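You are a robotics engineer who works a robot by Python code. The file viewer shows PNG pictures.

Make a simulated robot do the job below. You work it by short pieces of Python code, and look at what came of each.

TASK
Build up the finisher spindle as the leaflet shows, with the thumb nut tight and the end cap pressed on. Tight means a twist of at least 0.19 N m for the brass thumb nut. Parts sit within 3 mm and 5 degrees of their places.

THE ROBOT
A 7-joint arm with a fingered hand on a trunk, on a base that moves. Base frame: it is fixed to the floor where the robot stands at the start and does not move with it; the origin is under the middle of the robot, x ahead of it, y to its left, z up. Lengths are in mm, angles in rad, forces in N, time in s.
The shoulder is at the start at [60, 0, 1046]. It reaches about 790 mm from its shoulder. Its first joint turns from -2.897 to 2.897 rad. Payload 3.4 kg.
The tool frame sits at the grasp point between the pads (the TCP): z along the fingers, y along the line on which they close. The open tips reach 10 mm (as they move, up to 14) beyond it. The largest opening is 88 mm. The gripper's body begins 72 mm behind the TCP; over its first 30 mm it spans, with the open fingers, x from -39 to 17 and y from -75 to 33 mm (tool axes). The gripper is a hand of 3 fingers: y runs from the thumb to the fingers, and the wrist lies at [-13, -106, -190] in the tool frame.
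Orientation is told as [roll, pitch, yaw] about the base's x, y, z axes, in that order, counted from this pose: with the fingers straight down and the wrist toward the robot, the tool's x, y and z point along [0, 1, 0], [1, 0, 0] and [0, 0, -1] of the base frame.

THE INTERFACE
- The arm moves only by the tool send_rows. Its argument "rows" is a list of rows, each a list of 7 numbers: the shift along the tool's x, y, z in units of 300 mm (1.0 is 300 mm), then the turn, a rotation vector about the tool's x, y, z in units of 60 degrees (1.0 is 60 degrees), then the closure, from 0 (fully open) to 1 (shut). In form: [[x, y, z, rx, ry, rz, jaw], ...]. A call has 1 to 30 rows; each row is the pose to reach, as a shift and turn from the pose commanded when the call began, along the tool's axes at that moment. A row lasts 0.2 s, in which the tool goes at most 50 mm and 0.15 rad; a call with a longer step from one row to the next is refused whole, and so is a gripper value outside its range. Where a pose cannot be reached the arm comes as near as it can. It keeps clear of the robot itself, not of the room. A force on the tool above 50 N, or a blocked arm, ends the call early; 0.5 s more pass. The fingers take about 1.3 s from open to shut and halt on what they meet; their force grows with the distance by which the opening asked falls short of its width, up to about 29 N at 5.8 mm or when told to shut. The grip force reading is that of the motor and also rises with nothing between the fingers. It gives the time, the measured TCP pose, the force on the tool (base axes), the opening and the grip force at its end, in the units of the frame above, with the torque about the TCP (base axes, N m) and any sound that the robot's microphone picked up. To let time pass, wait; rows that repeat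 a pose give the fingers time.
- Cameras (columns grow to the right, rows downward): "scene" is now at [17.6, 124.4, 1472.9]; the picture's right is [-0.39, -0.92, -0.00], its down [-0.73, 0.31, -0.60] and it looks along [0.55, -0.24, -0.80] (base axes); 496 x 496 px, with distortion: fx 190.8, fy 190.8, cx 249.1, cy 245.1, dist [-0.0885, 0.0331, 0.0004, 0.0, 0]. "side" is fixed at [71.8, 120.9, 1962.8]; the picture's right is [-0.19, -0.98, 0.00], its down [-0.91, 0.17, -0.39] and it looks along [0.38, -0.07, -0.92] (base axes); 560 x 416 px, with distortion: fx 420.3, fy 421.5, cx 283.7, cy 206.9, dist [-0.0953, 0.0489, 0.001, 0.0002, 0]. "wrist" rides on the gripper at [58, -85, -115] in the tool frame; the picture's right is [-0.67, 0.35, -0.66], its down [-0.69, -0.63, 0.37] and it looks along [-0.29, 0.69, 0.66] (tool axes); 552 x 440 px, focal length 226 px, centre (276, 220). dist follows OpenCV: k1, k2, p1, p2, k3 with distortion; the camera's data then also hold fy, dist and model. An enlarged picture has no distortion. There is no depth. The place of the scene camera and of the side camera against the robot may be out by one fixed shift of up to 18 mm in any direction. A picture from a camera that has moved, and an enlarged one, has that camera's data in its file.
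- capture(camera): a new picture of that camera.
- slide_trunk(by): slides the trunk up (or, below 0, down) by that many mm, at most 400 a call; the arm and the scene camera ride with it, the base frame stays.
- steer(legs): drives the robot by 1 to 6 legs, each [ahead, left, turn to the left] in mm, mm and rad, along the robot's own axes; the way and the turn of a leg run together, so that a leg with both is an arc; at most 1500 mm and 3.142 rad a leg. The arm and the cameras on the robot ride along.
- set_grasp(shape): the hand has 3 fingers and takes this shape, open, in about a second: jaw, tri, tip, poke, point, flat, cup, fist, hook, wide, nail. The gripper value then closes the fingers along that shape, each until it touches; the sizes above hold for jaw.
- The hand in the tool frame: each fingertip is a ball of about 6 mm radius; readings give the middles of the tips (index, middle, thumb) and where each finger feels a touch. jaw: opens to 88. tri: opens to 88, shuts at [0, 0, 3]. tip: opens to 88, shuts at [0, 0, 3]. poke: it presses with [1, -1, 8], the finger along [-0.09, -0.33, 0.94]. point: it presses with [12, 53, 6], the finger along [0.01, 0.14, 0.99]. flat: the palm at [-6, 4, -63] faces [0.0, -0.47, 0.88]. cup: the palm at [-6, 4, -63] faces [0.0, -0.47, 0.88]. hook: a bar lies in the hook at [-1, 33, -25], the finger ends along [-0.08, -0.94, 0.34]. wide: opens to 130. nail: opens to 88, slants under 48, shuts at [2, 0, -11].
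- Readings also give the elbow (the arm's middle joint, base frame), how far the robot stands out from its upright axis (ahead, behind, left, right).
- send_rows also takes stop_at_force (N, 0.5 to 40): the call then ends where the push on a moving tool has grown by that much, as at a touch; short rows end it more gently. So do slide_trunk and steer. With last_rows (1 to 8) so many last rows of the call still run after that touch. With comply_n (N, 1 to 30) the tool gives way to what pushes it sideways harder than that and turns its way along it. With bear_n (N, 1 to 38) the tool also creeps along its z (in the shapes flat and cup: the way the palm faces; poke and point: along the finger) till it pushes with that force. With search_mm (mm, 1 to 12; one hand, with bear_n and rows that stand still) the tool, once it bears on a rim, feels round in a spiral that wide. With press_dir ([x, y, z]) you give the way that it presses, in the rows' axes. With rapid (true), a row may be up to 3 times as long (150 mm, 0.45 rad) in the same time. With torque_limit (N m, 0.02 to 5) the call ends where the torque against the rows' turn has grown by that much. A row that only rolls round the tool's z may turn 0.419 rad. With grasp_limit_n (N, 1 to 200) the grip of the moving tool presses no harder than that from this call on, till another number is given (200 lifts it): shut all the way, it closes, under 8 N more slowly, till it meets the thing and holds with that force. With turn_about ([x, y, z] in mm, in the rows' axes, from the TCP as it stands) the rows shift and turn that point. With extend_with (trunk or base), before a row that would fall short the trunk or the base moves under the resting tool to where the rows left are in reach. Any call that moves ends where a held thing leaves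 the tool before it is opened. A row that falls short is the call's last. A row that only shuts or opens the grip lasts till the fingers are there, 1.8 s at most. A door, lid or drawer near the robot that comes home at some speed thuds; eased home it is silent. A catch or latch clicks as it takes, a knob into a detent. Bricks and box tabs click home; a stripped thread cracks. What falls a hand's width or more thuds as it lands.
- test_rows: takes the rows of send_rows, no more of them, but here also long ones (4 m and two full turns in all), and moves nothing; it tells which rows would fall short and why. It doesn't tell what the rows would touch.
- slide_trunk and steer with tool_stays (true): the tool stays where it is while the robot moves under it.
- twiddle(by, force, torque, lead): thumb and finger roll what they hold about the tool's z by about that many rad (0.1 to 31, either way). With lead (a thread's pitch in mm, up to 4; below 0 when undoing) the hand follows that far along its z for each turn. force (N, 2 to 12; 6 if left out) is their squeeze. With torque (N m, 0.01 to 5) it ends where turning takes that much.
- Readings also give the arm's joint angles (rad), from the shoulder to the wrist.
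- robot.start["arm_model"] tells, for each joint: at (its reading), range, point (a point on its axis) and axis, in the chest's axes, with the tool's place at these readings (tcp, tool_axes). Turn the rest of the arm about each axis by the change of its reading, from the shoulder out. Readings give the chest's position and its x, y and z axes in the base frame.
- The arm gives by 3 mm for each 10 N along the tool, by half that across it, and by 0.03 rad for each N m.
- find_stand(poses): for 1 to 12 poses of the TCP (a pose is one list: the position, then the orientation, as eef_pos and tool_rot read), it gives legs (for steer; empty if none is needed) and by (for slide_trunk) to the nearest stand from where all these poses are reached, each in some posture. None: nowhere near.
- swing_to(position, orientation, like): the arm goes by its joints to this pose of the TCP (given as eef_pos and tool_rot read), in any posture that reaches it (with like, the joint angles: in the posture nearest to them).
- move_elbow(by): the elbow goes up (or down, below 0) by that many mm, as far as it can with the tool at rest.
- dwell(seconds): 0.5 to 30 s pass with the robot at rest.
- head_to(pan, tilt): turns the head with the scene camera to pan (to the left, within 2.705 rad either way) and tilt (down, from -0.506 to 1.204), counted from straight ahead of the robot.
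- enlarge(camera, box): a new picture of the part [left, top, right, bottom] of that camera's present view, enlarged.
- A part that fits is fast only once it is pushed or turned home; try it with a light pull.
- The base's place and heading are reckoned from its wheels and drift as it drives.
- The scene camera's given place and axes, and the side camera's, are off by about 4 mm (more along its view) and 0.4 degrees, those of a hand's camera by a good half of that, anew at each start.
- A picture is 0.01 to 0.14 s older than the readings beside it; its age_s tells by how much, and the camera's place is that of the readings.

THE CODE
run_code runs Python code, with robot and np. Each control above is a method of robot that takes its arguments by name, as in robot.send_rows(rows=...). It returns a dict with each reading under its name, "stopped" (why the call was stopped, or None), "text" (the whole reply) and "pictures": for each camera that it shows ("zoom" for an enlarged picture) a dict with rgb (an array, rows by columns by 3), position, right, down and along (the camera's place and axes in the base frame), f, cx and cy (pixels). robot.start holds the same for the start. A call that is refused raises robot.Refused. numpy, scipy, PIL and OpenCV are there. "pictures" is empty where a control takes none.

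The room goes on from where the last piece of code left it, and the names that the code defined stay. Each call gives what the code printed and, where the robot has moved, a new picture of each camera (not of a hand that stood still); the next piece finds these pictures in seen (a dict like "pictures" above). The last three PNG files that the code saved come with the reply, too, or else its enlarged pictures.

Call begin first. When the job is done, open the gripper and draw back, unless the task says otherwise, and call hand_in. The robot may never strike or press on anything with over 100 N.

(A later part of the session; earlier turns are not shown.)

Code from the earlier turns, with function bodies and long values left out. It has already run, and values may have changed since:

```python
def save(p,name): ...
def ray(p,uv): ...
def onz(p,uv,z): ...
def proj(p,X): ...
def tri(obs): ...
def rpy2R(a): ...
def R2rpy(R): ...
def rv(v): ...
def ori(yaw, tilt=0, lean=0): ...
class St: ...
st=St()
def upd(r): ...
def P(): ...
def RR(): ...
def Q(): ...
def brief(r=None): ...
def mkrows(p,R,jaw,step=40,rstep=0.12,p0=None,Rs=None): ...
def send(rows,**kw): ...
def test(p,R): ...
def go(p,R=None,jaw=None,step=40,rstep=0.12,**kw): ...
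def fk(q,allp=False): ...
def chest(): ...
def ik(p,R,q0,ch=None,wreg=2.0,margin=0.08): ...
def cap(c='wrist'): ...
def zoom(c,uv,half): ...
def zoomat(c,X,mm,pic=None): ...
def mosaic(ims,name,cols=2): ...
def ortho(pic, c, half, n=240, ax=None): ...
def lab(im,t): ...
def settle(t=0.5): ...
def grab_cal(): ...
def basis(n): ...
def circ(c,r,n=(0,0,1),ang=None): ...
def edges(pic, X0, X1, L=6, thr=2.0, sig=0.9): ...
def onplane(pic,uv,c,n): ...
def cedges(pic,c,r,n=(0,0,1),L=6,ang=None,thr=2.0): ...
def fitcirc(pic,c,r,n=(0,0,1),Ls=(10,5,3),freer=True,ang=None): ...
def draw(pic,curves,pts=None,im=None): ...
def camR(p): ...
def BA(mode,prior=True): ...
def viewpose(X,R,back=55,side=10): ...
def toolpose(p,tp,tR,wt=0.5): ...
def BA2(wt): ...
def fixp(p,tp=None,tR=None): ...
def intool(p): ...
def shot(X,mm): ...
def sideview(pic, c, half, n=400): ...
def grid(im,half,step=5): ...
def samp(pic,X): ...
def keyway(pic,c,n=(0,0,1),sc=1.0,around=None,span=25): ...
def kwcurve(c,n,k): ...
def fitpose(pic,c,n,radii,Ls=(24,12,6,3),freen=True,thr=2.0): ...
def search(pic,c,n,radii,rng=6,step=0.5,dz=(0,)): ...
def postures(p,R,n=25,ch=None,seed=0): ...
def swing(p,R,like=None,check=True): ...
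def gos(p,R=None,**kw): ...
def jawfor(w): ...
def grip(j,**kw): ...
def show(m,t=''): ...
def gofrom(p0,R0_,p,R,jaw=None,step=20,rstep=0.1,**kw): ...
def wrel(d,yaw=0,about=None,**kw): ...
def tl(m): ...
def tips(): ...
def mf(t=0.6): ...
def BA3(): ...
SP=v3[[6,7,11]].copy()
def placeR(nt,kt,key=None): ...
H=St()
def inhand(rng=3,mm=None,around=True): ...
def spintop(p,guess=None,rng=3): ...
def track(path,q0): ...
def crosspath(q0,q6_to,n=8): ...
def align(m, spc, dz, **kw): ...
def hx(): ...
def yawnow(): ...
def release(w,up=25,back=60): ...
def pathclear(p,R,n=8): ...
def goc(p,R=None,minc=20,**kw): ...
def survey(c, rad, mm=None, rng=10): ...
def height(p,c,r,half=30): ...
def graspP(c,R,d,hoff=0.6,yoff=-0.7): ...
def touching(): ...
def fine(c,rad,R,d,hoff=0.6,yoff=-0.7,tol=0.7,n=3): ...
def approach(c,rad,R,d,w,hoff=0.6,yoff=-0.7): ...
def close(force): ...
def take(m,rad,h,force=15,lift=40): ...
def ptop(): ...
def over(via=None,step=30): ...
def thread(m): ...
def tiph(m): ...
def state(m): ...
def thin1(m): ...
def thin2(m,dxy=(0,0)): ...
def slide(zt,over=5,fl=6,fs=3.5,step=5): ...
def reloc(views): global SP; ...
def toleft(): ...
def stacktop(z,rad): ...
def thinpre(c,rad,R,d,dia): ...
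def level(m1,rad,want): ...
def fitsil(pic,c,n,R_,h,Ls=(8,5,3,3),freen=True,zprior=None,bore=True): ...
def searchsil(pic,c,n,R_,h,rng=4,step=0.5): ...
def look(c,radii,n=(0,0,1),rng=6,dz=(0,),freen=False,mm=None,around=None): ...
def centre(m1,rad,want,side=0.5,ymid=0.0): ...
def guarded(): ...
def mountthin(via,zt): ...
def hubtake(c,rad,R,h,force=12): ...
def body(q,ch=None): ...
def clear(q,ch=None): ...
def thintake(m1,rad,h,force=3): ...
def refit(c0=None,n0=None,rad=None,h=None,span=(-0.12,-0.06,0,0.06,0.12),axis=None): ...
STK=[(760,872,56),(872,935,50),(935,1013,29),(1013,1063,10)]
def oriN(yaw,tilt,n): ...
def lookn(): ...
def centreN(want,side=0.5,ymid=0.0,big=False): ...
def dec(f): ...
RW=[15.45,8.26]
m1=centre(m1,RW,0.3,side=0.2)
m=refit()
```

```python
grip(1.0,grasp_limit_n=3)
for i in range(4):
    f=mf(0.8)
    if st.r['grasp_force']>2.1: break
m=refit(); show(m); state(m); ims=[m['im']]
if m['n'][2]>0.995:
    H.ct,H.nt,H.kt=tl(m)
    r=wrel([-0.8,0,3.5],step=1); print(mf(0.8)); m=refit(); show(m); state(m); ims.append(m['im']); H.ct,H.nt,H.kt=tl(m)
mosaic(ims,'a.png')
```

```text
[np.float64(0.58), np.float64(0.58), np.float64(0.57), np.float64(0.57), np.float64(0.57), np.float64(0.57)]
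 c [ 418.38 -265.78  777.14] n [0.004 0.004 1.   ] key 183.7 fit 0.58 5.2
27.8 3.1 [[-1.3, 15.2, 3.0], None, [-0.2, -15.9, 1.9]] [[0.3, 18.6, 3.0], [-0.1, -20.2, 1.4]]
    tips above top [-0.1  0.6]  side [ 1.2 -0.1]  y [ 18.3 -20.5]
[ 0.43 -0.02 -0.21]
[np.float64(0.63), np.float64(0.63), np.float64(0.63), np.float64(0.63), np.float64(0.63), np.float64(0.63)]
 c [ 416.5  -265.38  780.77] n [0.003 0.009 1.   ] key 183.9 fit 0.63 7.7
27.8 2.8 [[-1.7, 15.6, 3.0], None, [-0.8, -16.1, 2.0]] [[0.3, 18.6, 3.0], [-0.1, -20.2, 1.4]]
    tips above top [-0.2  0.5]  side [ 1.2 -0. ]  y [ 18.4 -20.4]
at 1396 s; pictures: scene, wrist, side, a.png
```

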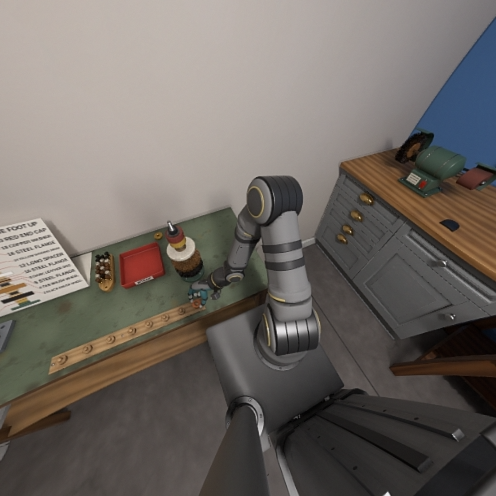

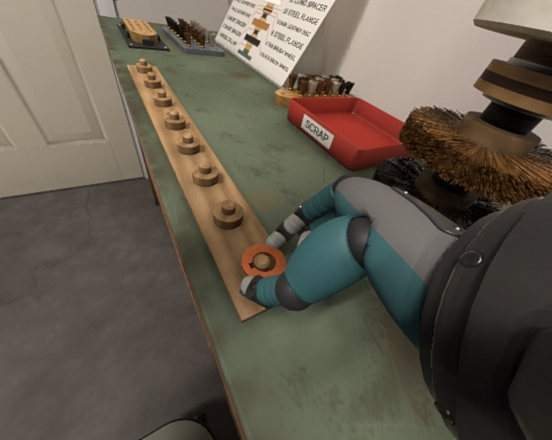

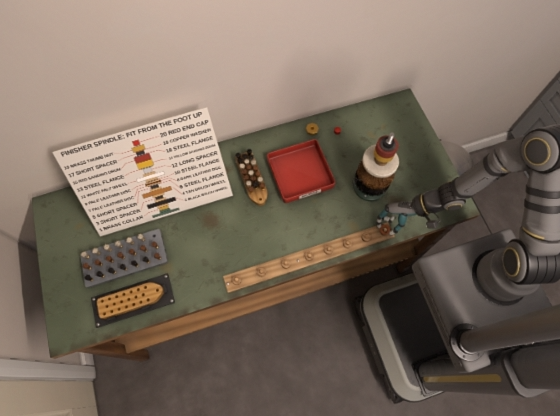

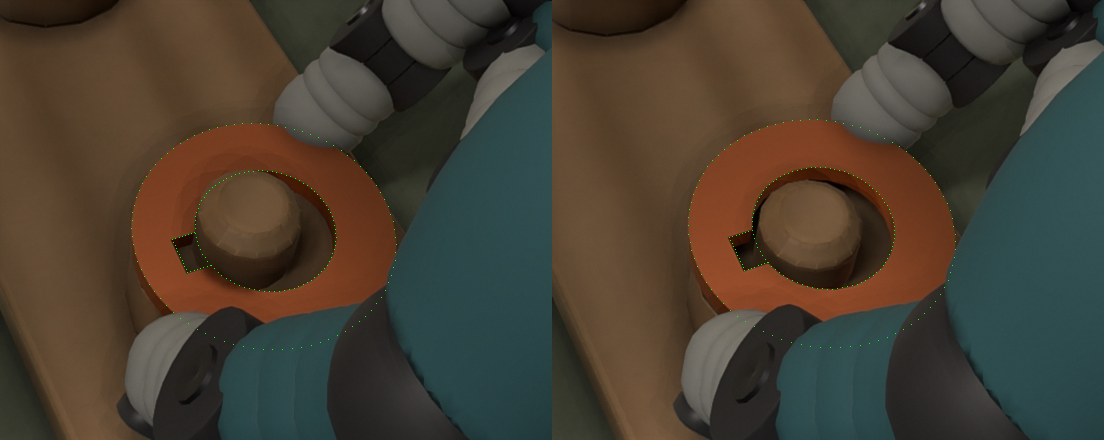

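```python
r=wrel([0,0,10],step=1.5); print(mf(1.0)); m=inhand(rng=1); show(m); state(m); print(H.ct,H.nt)
print(mf(4.0)); m=inhand(rng=1); show(m); state(m); print(H.ct,H.nt)
Rp=placeR(H.nt,H.kt); print(np.degrees(R2rpy(Rp)))
q=Q()
for p in [(430,-300,830),(490,-400,900),(570,-400,1020),(585,-335,1105),SP+[0,0,30],SP+[0,0,-32]]:
    q,e=ik(np.array(p,float),Rp,q); print(q.round(2),round(e,2),clear(q))
mosaic([m['im']],'a.png')
```

```text
[-0.04  0.06 -0.28]
 c [ 417.8  -266.72  791.29] n [0.003 0.007 1.   ] key 183.8 fit 0.6 2.3
27.8 3.7 [[-1.0, 15.0, 2.4], None, [-0.4, -16.0, 2.3]] [[0.3, 18.6, 3.0], [-0.1, -20.2, 1.4]]
    tips above top [-0.2  0.5]  side [ 1.2 -0. ]  y [ 18.3 -20.5]
[-0.49037242  0.25034091  2.03884586] [ 0.55257002  0.01050134 -0.83337236]
[ 0.03 -0.03 -0.1 ]
 c [ 418.75 -265.39  789.87] n [0.001 0.022 1.   ] key 188.9 fit 0.37 2.0
27.3 3.4 [[0.4, 14.5, 2.9], None, [0.1, -16.1, 1.6]] [[0.3, 18.6, 3.0], [0.2, -19.7, 3.2]]
    tips above top [1.4 0.4]  side [1. 1.]  y [ 16.7 -21.6]
[-1.09074174  1.85590731  3.34978023] [ 0.56234638  0.0199552  -0.82663263]
[34.226895   -1.14345141 45.02268179]
[ 0.36  0.45  0.37  2.49 -1.56 -0.68  1.13] 0.93 (27, 472, 75)
[ 0.47  0.29  0.15  2.27 -2.08 -1.    1.55] 0.03 (59, 567, 145)
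[ 0.42  0.25  0.15  1.84 -2.24 -1.23  2.  ] 0.03 (84, 576, 223)
[ 0.3   0.2   0.21  1.62 -2.28 -1.27  2.33] 0.02 (80, 528, 223)
[ 0.19  0.19  0.28  1.69 -2.28 -1.1   2.41] 0.01 (51, 463, 223)
[ 0.2   0.26  0.29  1.81 -2.21 -0.98  2.24] 0.01 (26, 449, 223)
at 1402 s; pictures: scene, wrist, side, a.png
```

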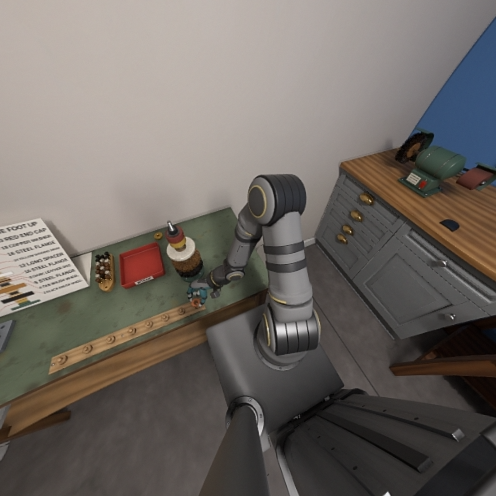

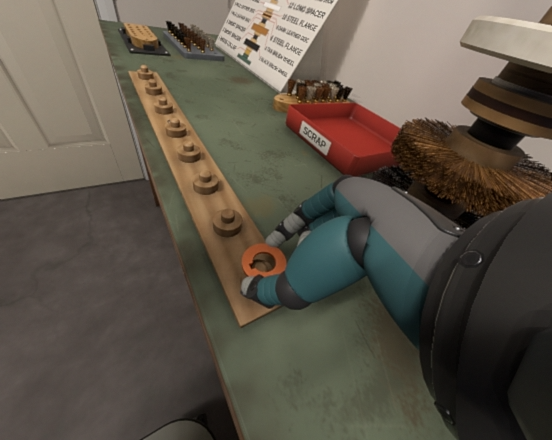

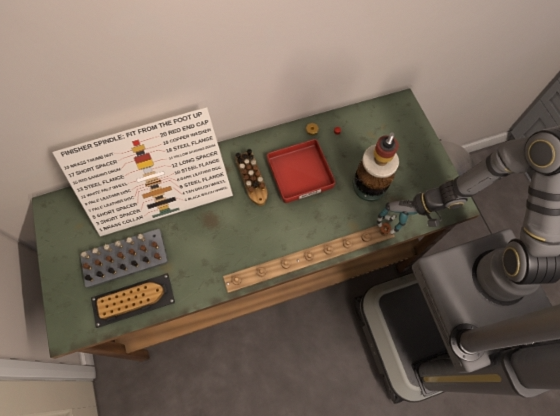

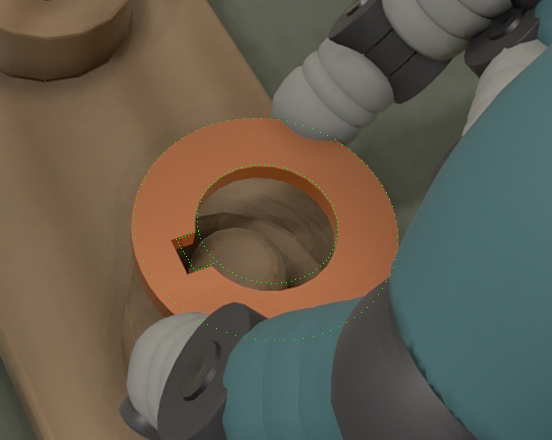

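```python
H.ct=np.array([-0.49,0.25,2.04]); H.nt=np.array([0.5526,0.0105,-0.8334])
m=refit(); show(m); state(m); print(tl(m)); ims=[m['im']]
print(mf(3.0))
m=refit(); show(m); state(m); print(tl(m)); ims.append(m['im'])
mosaic(ims,'a.png')
```

```text
[np.float64(0.6), np.float64(0.6), np.float64(0.6), np.float64(0.59), np.float64(0.59), np.float64(0.59)]
 c [ 417.94 -266.67  791.09] n [-0.026 -0.02   0.999] key 184.6 fit 0.6 7.6
27.3 3.4 [[0.4, 14.5, 2.9], None, [0.1, -16.1, 1.6]] [[0.3, 18.6, 3.0], [0.2, -19.7, 3.2]]
    tips above top [-0.7  0.2]  side [1.3 1.3]  y [ 18.2 -20.1]
(array([-0.66156333,  0.37783838,  2.16603736]), array([ 0.55446158, -0.02919367, -0.83166747]), array([ 0.54509695, -0.74232756,  0.38952668]))
[ 0.13  0.05 -0.09]
[np.float64(0.63), np.float64(0.61), np.float64(0.61), np.float64(0.61), np.float64(0.61), np.float64(0.61)]
 c [ 418.08 -266.55  791.42] n [-0.006 -0.01   1.   ] key 184.5 fit 0.63 7.1
28.5 2.9 [[0.8, 14.2, 2.8], None, [-1.0, -15.7, 2.2]] [[0.3, 18.6, 3.0], [0.0, -19.7, 1.8]]
    tips above top [-0.6  0.5]  side [1.3 0.4]  y [ 18.  -20.3]
(array([-0.49209099,  0.56573682,  1.88787602]), array([ 0.5483382 , -0.00791889, -0.83619084]), array([ 0.55819703, -0.74101868,  0.37311826]))
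at 1405 s; pictures: scene, wrist, side, a.png
```

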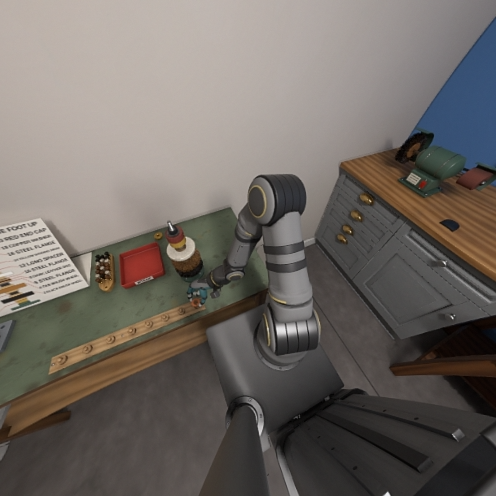

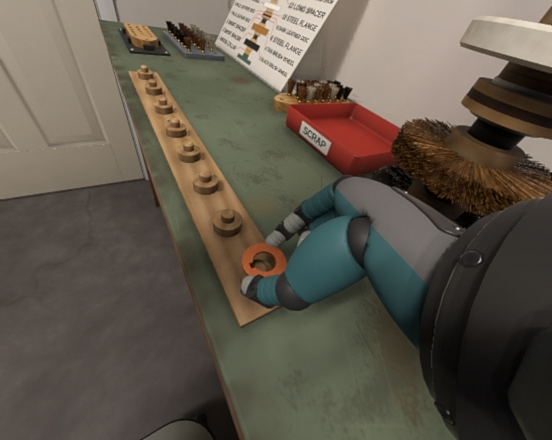

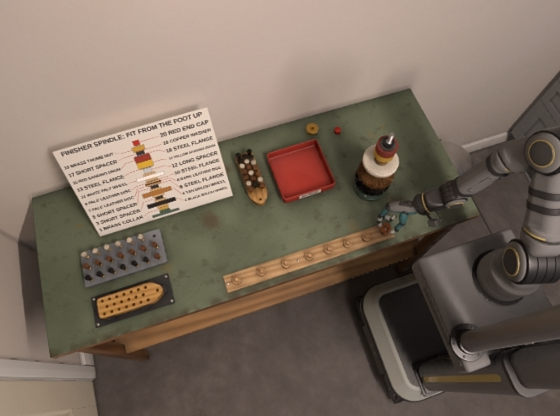

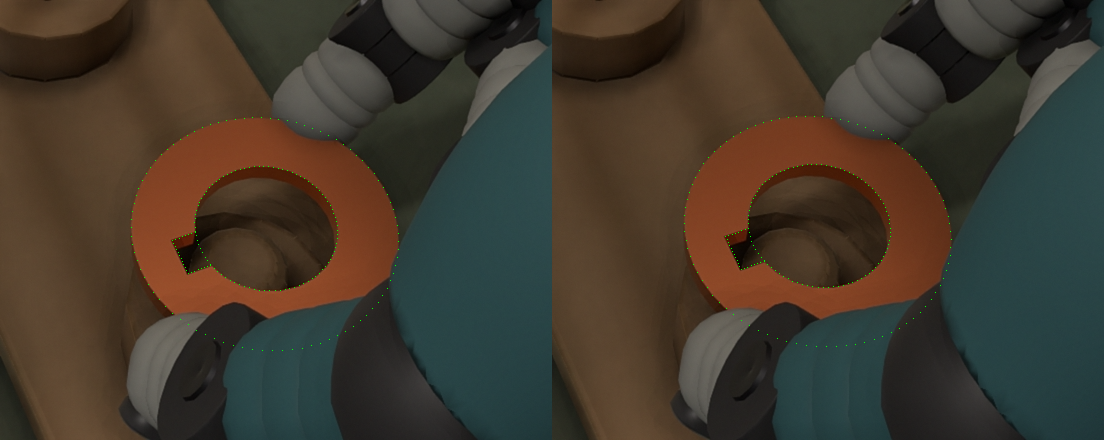

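```python
H.ct,H.nt,H.kt=tl(m)
Rp=placeR(H.nt,H.kt); print(np.degrees(R2rpy(Rp)))
for p in [(435,-305,815),(490,-400,900),(570,-400,1020),(585,-335,1100)]:
    goc(np.array(p,float),Rp,step=20,rstep=0.06); print(Q(),st.r['width'],st.r['grasp_force'])
goc(SP+[0,0,28]-Rp@H.ct,Rp,step=15); settle()
m=refit(); show(m); state(m); print(tl(m))
mosaic([m['im']],'a.png')
```

```text
[33.2551497   0.45373445 49.37686932]
[ 0.349  0.52   0.365  2.416 -1.688 -0.641  1.173] 29.4 3.1
[ 0.452  0.311  0.155  2.22  -2.169 -1.019  1.583] 29.4 2.6
[ 0.386  0.291  0.133  1.77  -2.295 -1.285  2.002] 29.4 2.8
[ 0.258  0.25   0.18   1.564 -2.328 -1.325  2.307] 29.4 3.0
[np.float64(0.57), np.float64(0.56), np.float64(0.56), np.float64(0.56), np.float64(0.56), np.float64(0.56)]
 c [ 573.62 -266.58 1089.44] n [ 0.033 -0.     0.999] key 186.2 fit 0.57 5.5
29.4 2.7 [[0.1, 16.0, 3.2], None, [0.6, -14.9, 1.8]] [[0.3, 18.6, 3.0], [0.0, -19.7, 1.8]]
    tips above top [-0.6 -0.2]  side [1.6 0.7]  y [ 18.  -20.3]
(array([-0.62415077,  0.58725132,  1.4183995 ]), array([ 0.52723654,  0.01151997, -0.84965079]), array([ 0.58433392, -0.73083128,  0.35264276]))
at 1414 s; pictures: scene, wrist, side, a.png
```

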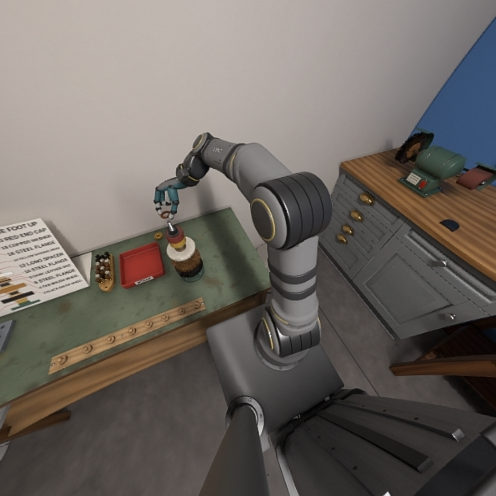

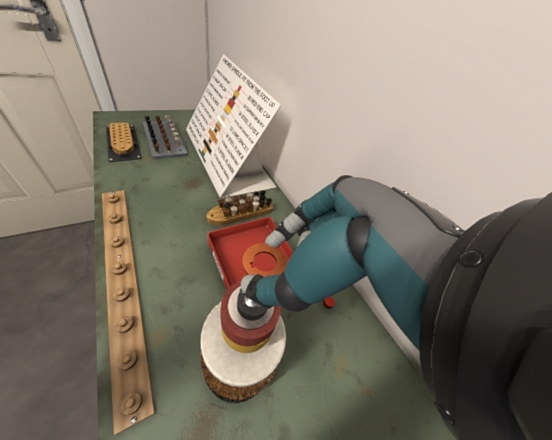

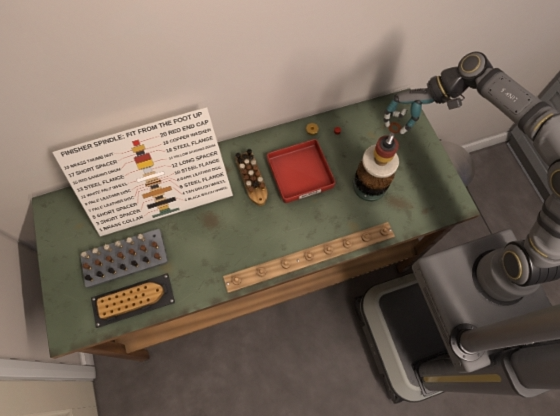

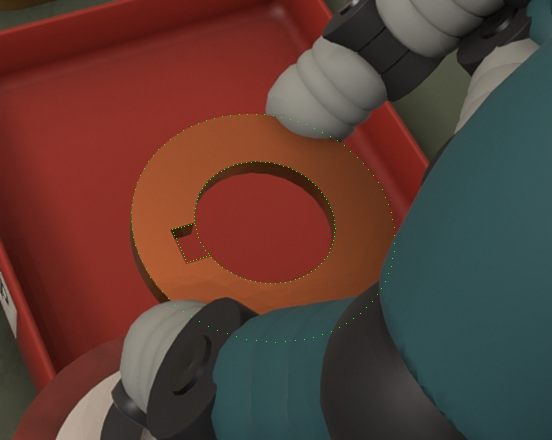

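```python
H.ct,H.nt,H.kt=tl(m)
r=align(m,SP,H.h+6,step=8); settle()
m=refit(); show(m); state(m); H.ct,H.nt,H.kt=tl(m); print('off',m['c']-SP)
assert m['fr']>0.45 and np.linalg.norm((m['c']-SP)[:2])<3
r=align(m,SP,-5,stop_at_force=2.5,step=3); print(r['stopped'],mf())
m=refit(); show(m); state(m); c2,fr=spintop(m['p']); print('tip',c2-SP,fr,'off',m['c']-c2)
mosaic([m['im']],'a.png')
```

```text
[np.float64(0.6), np.float64(0.6), np.float64(0.6), np.float64(0.6), np.float64(0.6), np.float64(0.6)]
 c [ 571.36 -264.12 1071.04] n [ 0.001 -0.005  1.   ] key 187.3 fit 0.6 5.8
29.4 3.0 [[0.2, 14.9, 2.9], None, [0.4, -15.4, 1.8]] [[0.3, 18.6, 3.0], [0.0, -19.7, 1.8]]
    tips above top [-0.6 -0.1]  side [1.6 0.7]  y [ 17.9 -20.4]
off [-0.51867552  1.52523135  8.72828773]
None [ 0.11  0.23 -0.46]
[np.float64(0.56), np.float64(0.56), np.float64(0.56), np.float64(0.56), np.float64(0.56), np.float64(0.56)]
 c [ 572.53 -267.42 1057.91] n [-0.007  0.001  1.   ] key 187.6 fit 0.56 6.2
29.4 3.2 [[-0.5, 15.7, 3.4], None, [-0.6, -15.3, 1.9]] [[0.3, 18.6, 3.0], [0.0, -19.7, 1.8]]
    tips above top [-0.5 -0. ]  side [1.6 0.7]  y [ 17.9 -20.4]
tip [-0.20702508 -0.17366194  0.        ] 1.0 off [ 0.85852468 -1.60082944 -4.39266967]
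at 1418 s; pictures: scene, wrist, side, a.png
```

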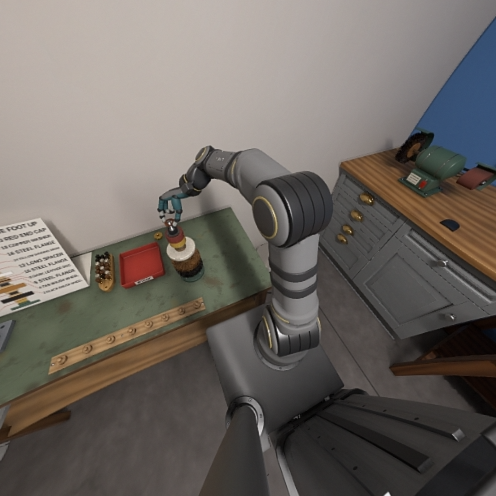

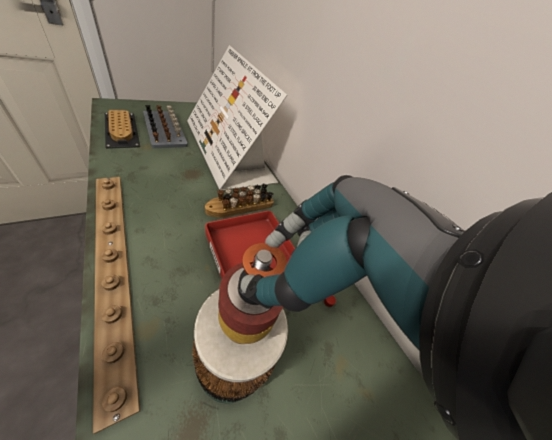

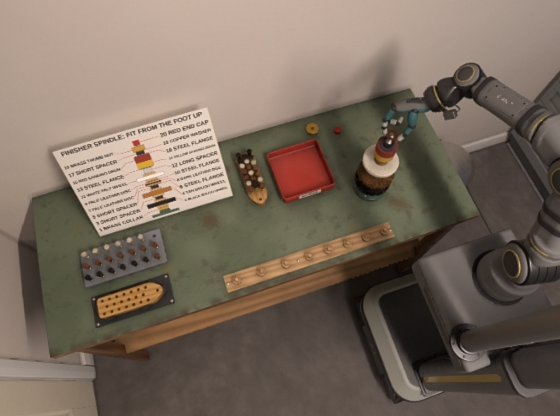

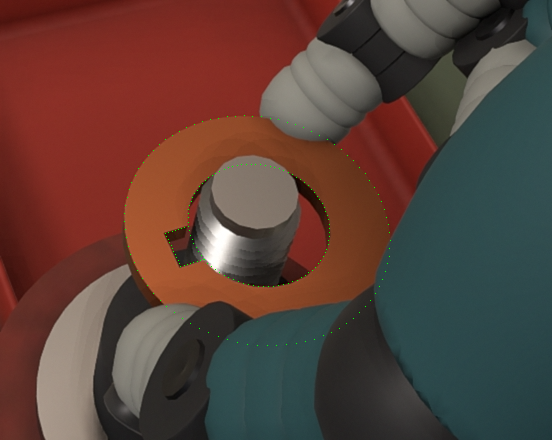

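```python
H.ct,H.nt,H.kt=tl(m)
r=wrel([-0.6,1.1,-19],stop_at_force=2.5,step=2.5); print(r['stopped'],mf())
m=refit(); show(m); state(m); print('off',m['c']-SP); 
mosaic([m['im']],'a.png')
```

```text
None [-0.12  0.1  -0.02]
[np.float64(0.53), np.float64(0.52), np.float64(0.52), np.float64(0.52), np.float64(0.52), np.float64(0.51)]
 c [ 572.2  -266.19 1037.95] n [-0.005 -0.002  1.   ] key 187.4 fit 0.53 4.1
29.4 2.9 [[1.0, 14.8, 2.8], None, [0.1, -14.9, 1.9]] [[0.3, 18.6, 3.0], [0.0, -19.7, 1.8]]
    tips above top [-0.4  0.1]  side [1.6 0.7]  y [ 17.8 -20.5]
off [  0.32036868  -0.54268351 -24.35519833]
at 1420 s; pictures: scene, wrist, side, a.png
```

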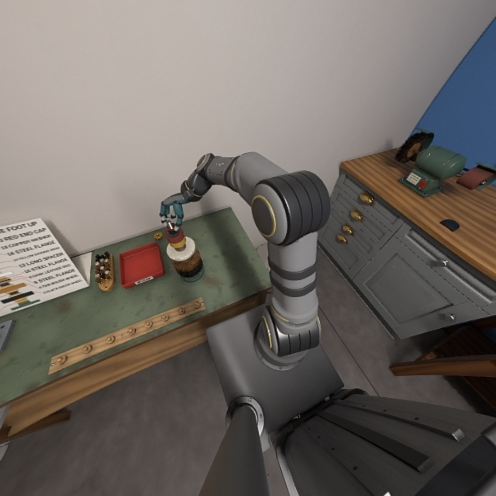

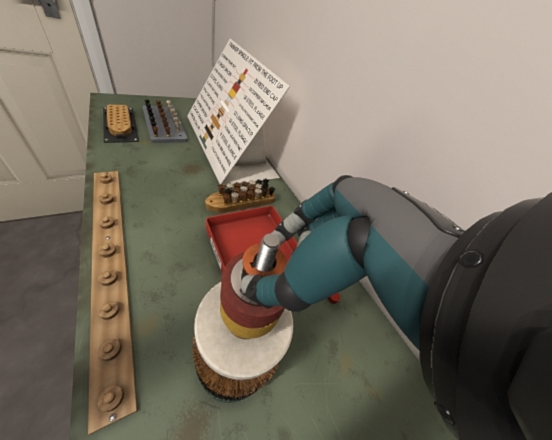

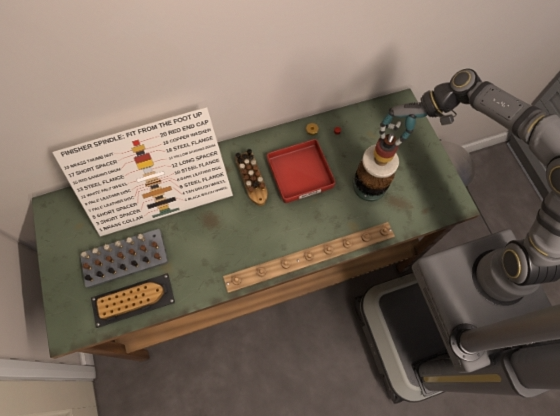

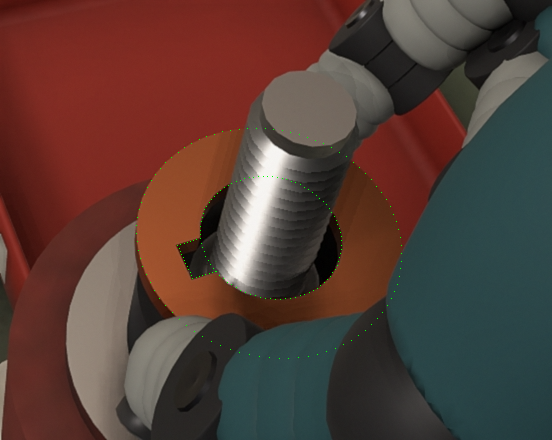

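```python
r=wrel([-0.3,0.4,-9.5],stop_at_force=2.0,step=0.9); print(r['stopped'],mf(),ptop())
m=refit(); show(m); state(m); print('off',m['c']-SP); 
mosaic([m['im']],'a.png')
```

```text
None [0.3  0.17 0.37] 1028.8193708749775
[np.float64(0.54), np.float64(0.54), np.float64(0.54), np.float64(0.52), np.float64(0.52), np.float64(0.52)]
 c [ 571.13 -265.16 1029.4 ] n [0.002 0.004 1.   ] key 188.0 fit 0.54 4.6
29.5 2.6 [[0.3, 14.9, 2.3], None, [0.6, -14.2, 2.7]] [[0.3, 18.6, 3.0], [0.0, -19.7, 1.8]]
    tips above top [-0.8 -0.6]  side [1.7 0.8]  y [ 17.8 -20.5]
off [ -0.7500338    0.4843466  -32.90927601]
at 1423 s; pictures: scene, wrist, side, a.png
```

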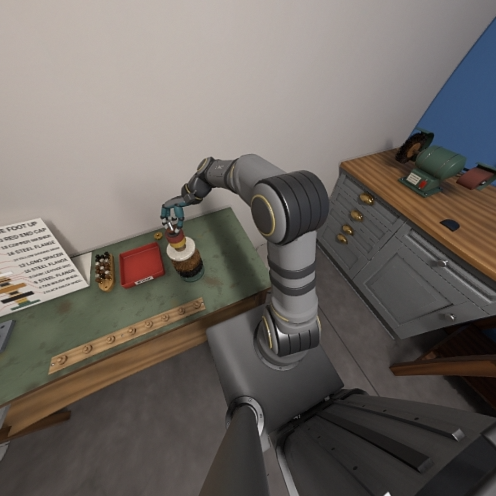

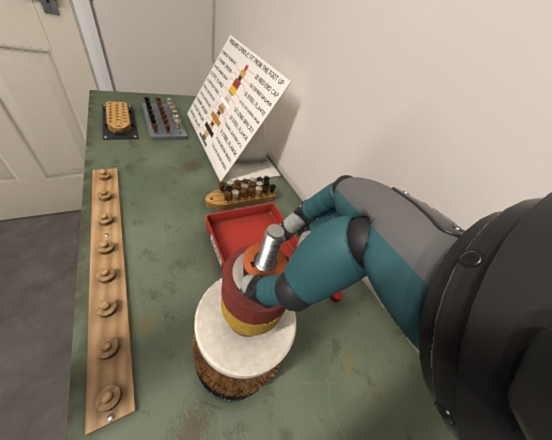

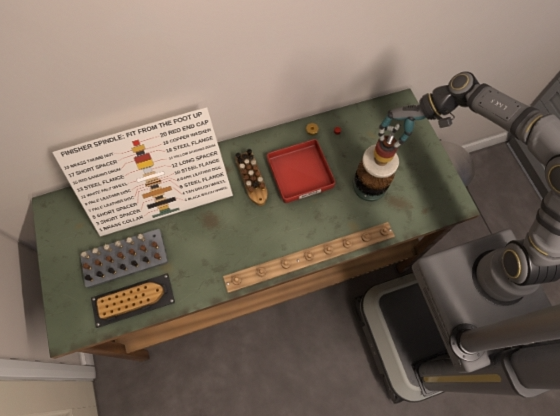

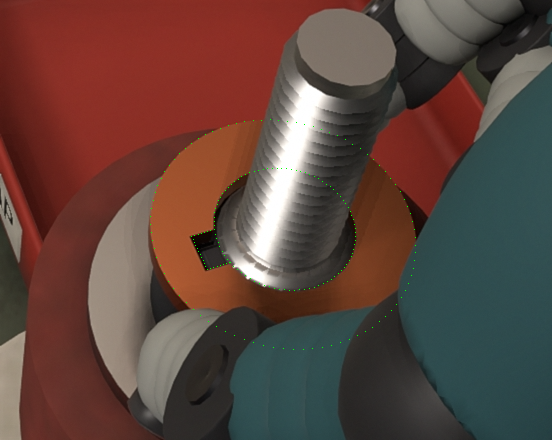

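```python
r=wrel([0,0,-1.2],stop_at_force=1.5,step=0.4); print(r['stopped'],mf(),ptop())
release(46,up=22,back=75)
settle(); im=stacktop(1029.5,15.45); print(P(),Q())
STK[:]=[(760, 872, 56), (872, 935, 50), (935, 1016, 29), (1016,1031,16), (1031, 1063, 8)]
mosaic([im,zoomat('wrist',np.array([SP[0],SP[1],1030.]),45)],'a.png')
```

```text
None [-0.17  0.04  1.39] 1028.8188413158505
t 1427.1 p [570.8, -265.5, 1030.1] rot [0.551, -0.014, 0.88] F [-0.3, -0.2, -0.1] T [-0.03, -0.01, 0.0] w 44.9 g 0.2 
stack top 1030.25
[ 629.9 -312.5 1050.8] [ 0.223  0.459  0.23   1.431 -2.361 -1.204  2.264]
at 1433 s; pictures: scene, wrist, side, a.png
```

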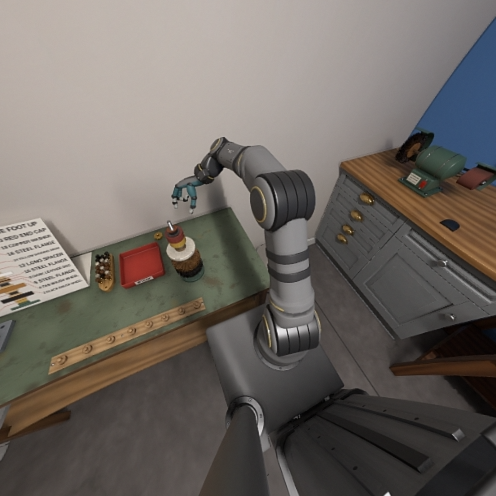

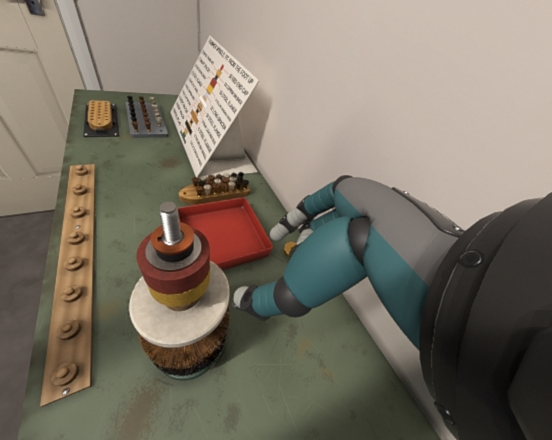

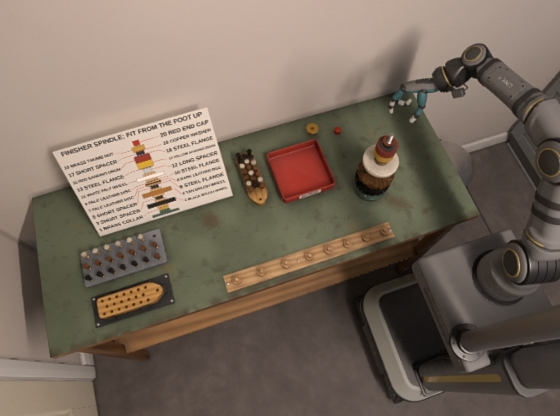

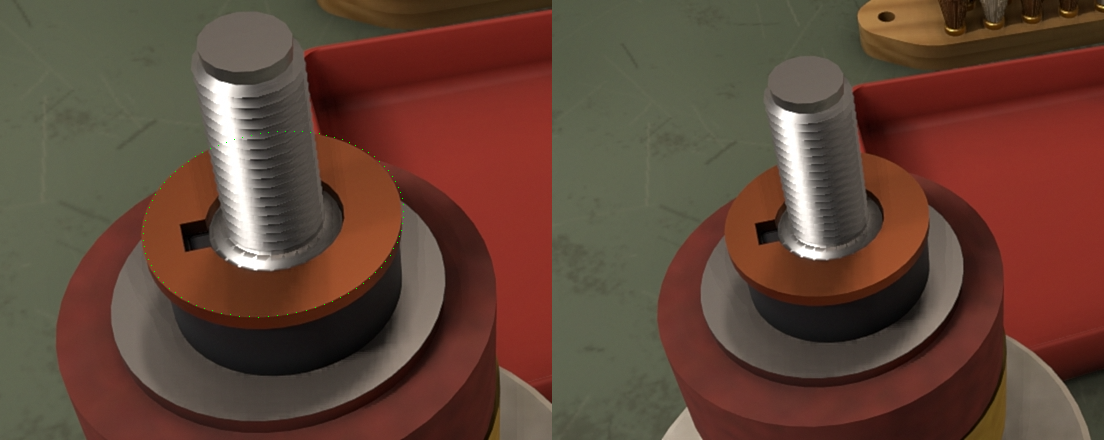

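```python
dec(reloc); dec(viewpose)
goc(np.array([620,-340,1130.]),RR(),step=30)
goc(np.array([530,-450,1130.]),ori(10,10),step=30); print(Q())
c,C=chest()
for s in range(0,360,40):
    print(s,clear(Q(),(c+C[:,1]*s-C[:,0]*25,C)))
ps=seen['side']
for uv,z in [((265,148),785),((316,139),785),((337,184),785),((277,203),785),((312,129),772),((337,130),770)]: print(uv,onz(ps,np.array(uv,float),z).round(0))
print(st.r.get('stands_out'), [k for k in st.r.keys()])
```

```text
build_list ->cs;
views get_iter for_iter unpack_seq ->p, R;
goc p, R ()2 settle ()0 shot SP build_list (0, 0, 5) list_exten - 28 ()2 ->pc; spintop pc 7 ('rng',) ()2 unpack_seq ->c, fr; print c SP - .round|self 2 ()1 round fr 2 ()2 ()2
fr 0.8 bool(>) pop_jump_i jump_backw cs .append|self c ()1 jump_backw
end_for
np .mean|self cs 0 ('axis',) ()2 ->SP; print 'SP' SP .round|self 2 ()1 np .std|self cs 0 ('axis',) ()2 .round|self 2 ()1 ()3 pc return_val
ttc unary_nega np .linalg .norm|self ttc ()1 / ->d; np .array|self X ()1 R, d back * np .array|self side 0 0 build_list ()1 + @ - return_val
[ 0.508 -0.433  0.232  2.051 -2.623 -0.979  2.7  ]
0 (188, 681, 223)
40 (155, 645, 223)
80 (125, 610, 223)
120 (101, 576, 223)
160 (88, 543, 223)
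200 (89, 510, 223)
240 (102, 478, 223)
280 (121, 448, 223)
320 (148, 420, 223)
(265, 148) [768.  49. 785.]
(316, 139) [ 770. -121.  785.]
(337, 184) [ 599. -149.  785.]
(277, 203) [571.  46. 785.]
(312, 129) [ 818. -119.  772.]
(337, 130) [ 800. -201.  770.]
None ['stopped', 'text', 'time', 'eef_pos', 'tool_rot', 'contact_force', 'torque', 'width', 'grasp_force', 'shape', 'fingertips', 'joint angles', 'elbow', "joints allow a turn about the tool's z of", 'trunk travel left (down, up)', 'robot x, y, heading', 'stands out', 'chest position', 'chest axes', 'head pan, tilt', 'pictures']
at 1436 s; pictures: scene, wrist, side
```

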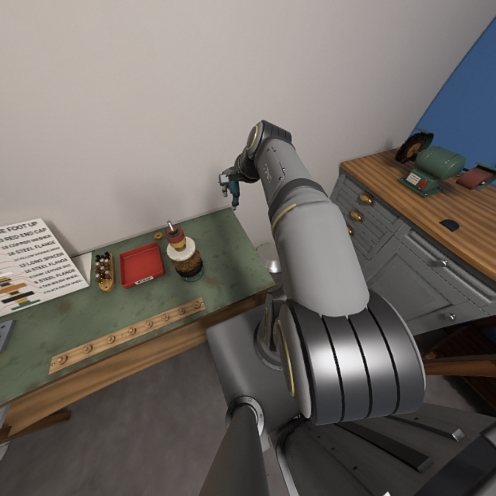

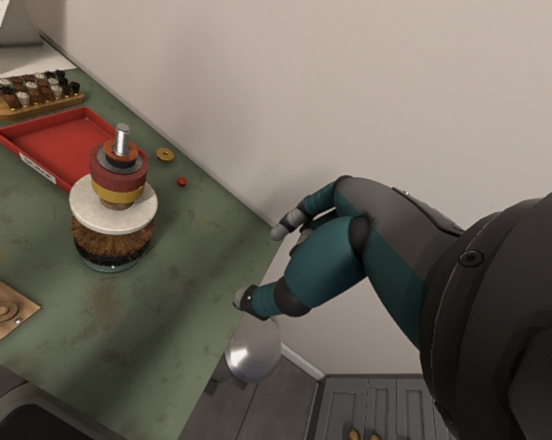

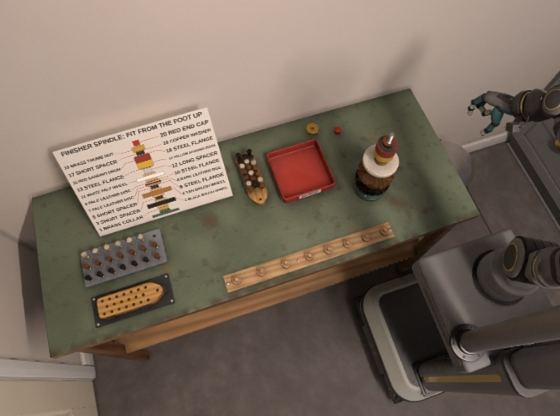

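```python
q=Q().copy(); q[4]+=np.pi; q[5]*=-1; q[6]-=np.pi
swing(np.array([530,-450,1135.]),ori(10,5),like=q); print(Q(),P())
c,C=chest()
print([clear(Q(),(c+C[:,1]*s-C[:,0]*25,C))[0] for s in range(0,360,40)])
print(st.r['stands out'],st.r['robot x, y, heading'],st.r['trunk travel left (down, up)'])
```

```text
swing [ 0.53 -0.45  0.28  2.03  0.45  0.97 -0.41] 0.0 clear [185 656 223]
[ 0.452 -0.443  0.23   2.032  0.405  0.96  -0.377] [ 529.8 -451.3 1135. ]
[190, 157, 128, 105, 93, 93, 106, 127, 153]
[442.0, 279.0, 280.0, 270.0] [137.3, -504.3, 0.115] [-521.0, 69.0]
at 1440 s; pictures: scene, wrist, side
```

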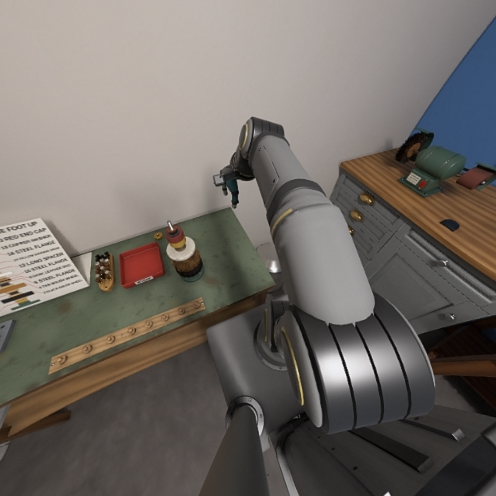

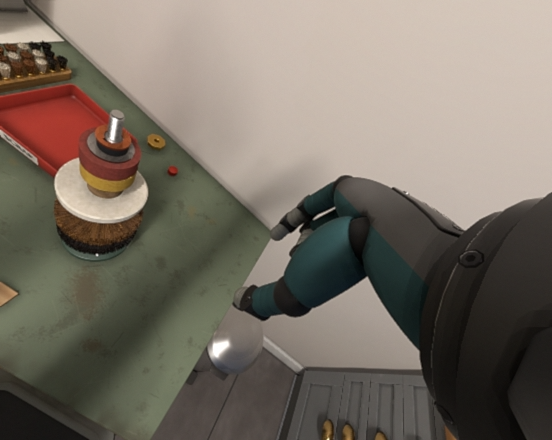

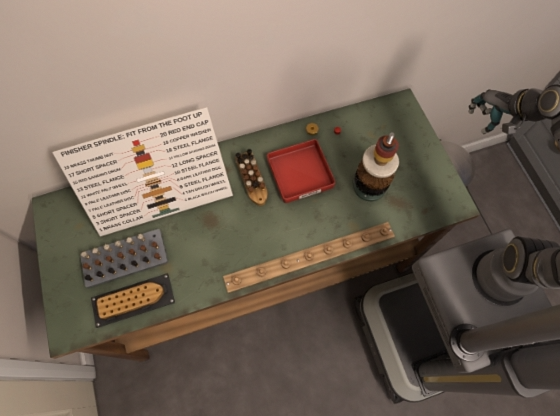

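```python
r=robot.steer(legs=[[-25,0,0],[0,335,0],[20,0,0]]); upd(r); print(r['stopped'],r['robot x, y, heading'],P(),Q())
pc=reloc([(viewpose(SP,ori(0,0),back=60),ori(0,0)),(viewpose(SP,ori(-40,15),back=60),ori(-40,15))])
print(Q(),P())
mosaic([draw(pc,[circ(SP,4.98)])],'a.png')
```

```text
None [89.0, -156.0, 0.111] [ 483.8 -109.8 1135. ] [ 0.45  -0.445  0.23   2.032  0.403  0.96  -0.377]
[-3.51  2.28  0.  ] 0.99
[-4.03  2.2   0.  ] 1.0
SP [ 568.11 -263.41 1062.31] [0.26 0.04 0.  ]
[ 0.695 -0.239  0.288  1.972  0.021  0.714  0.492] [ 547.7 -243.6 1109.2]
at 1448 s; pictures: scene, wrist, side, a.png
```

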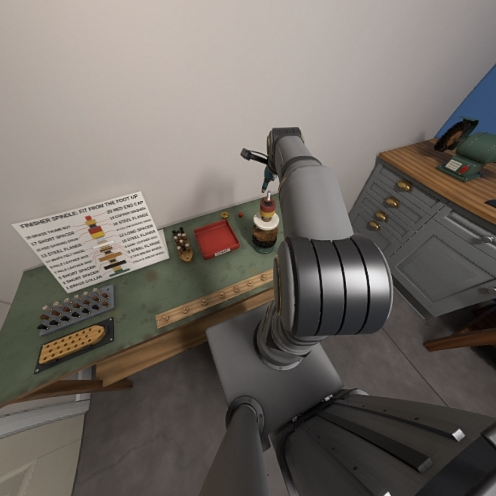

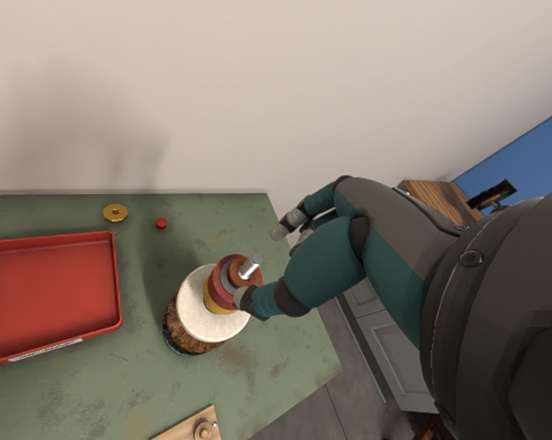

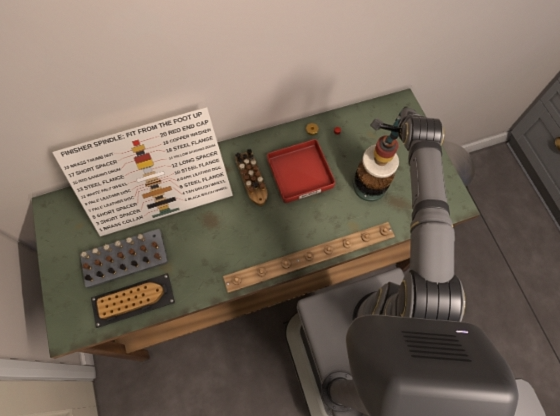

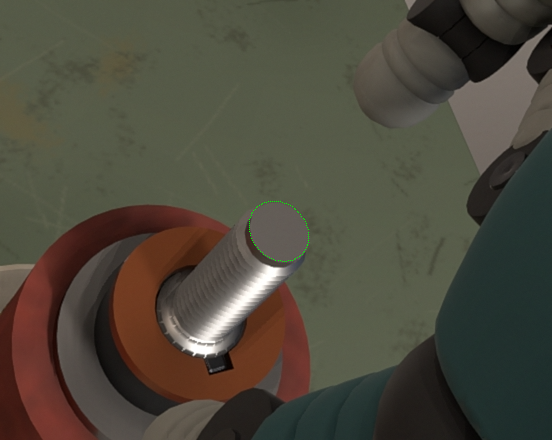

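```python
pw=shot(np.array([803,-120,770.]),40); pc_=shot(np.array([786,-203,768.]),30)
a=zoom('scene',(92,228),20); b=zoom('side',(141,157),24)
mosaic([pw,pc_,a,b],'a.png')
cN,fr=None,None
print(pw['position'])
```

```text
[ 496.80762218 -167.61245298 1236.69843896]
at 1448 s; pictures: a.png
```

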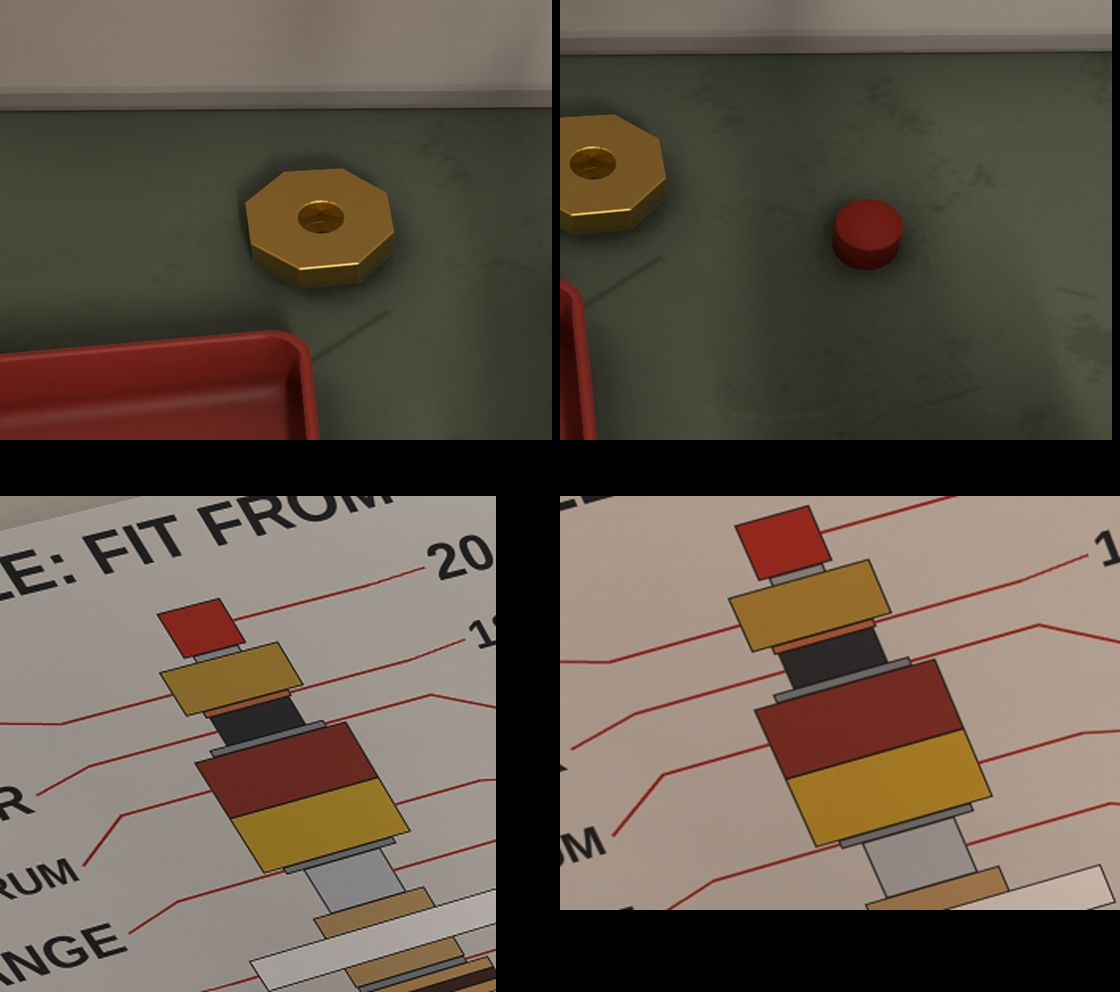

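```python
cN=onz(pw,np.array([321,217.]),775); print(cN)
goc(np.array([600,-150,1110.]),ori(0,0),step=35); print(Q())
goc(np.array([720,-110,950.]),ori(10,0),step=35); print(Q(),clear(Q()))
tgt=cN+[-25,10,55]
print(test(tgt,ori(15,0))[:100],pathclear(tgt,ori(15,0)))
goc(tgt,ori(15,0),step=25,jaw=jawfor(56)); print(Q(),clear(Q())); settle()
p2=shot(cN,38)
mosaic([p2],'a.png')
```

```text
[ 804.31521441 -131.14246511  775.        ]
[ 0.504 -0.007  0.363  1.717  0.024  0.787 -0.035]
[ 0.353  0.63   0.38   1.417 -0.236  0.501 -0.012] (88, 272, 199)
every row is in reach
fingertips at the last pose, as now bent (base frame): [[806.0, -114.0, 828.0] [ 22 254  80]
[ 0.342  1.087  0.403  1.049 -0.271  0.435 -0.199] (22, 255, 82)
at 1454 s; pictures: scene, wrist, side, a.png
```

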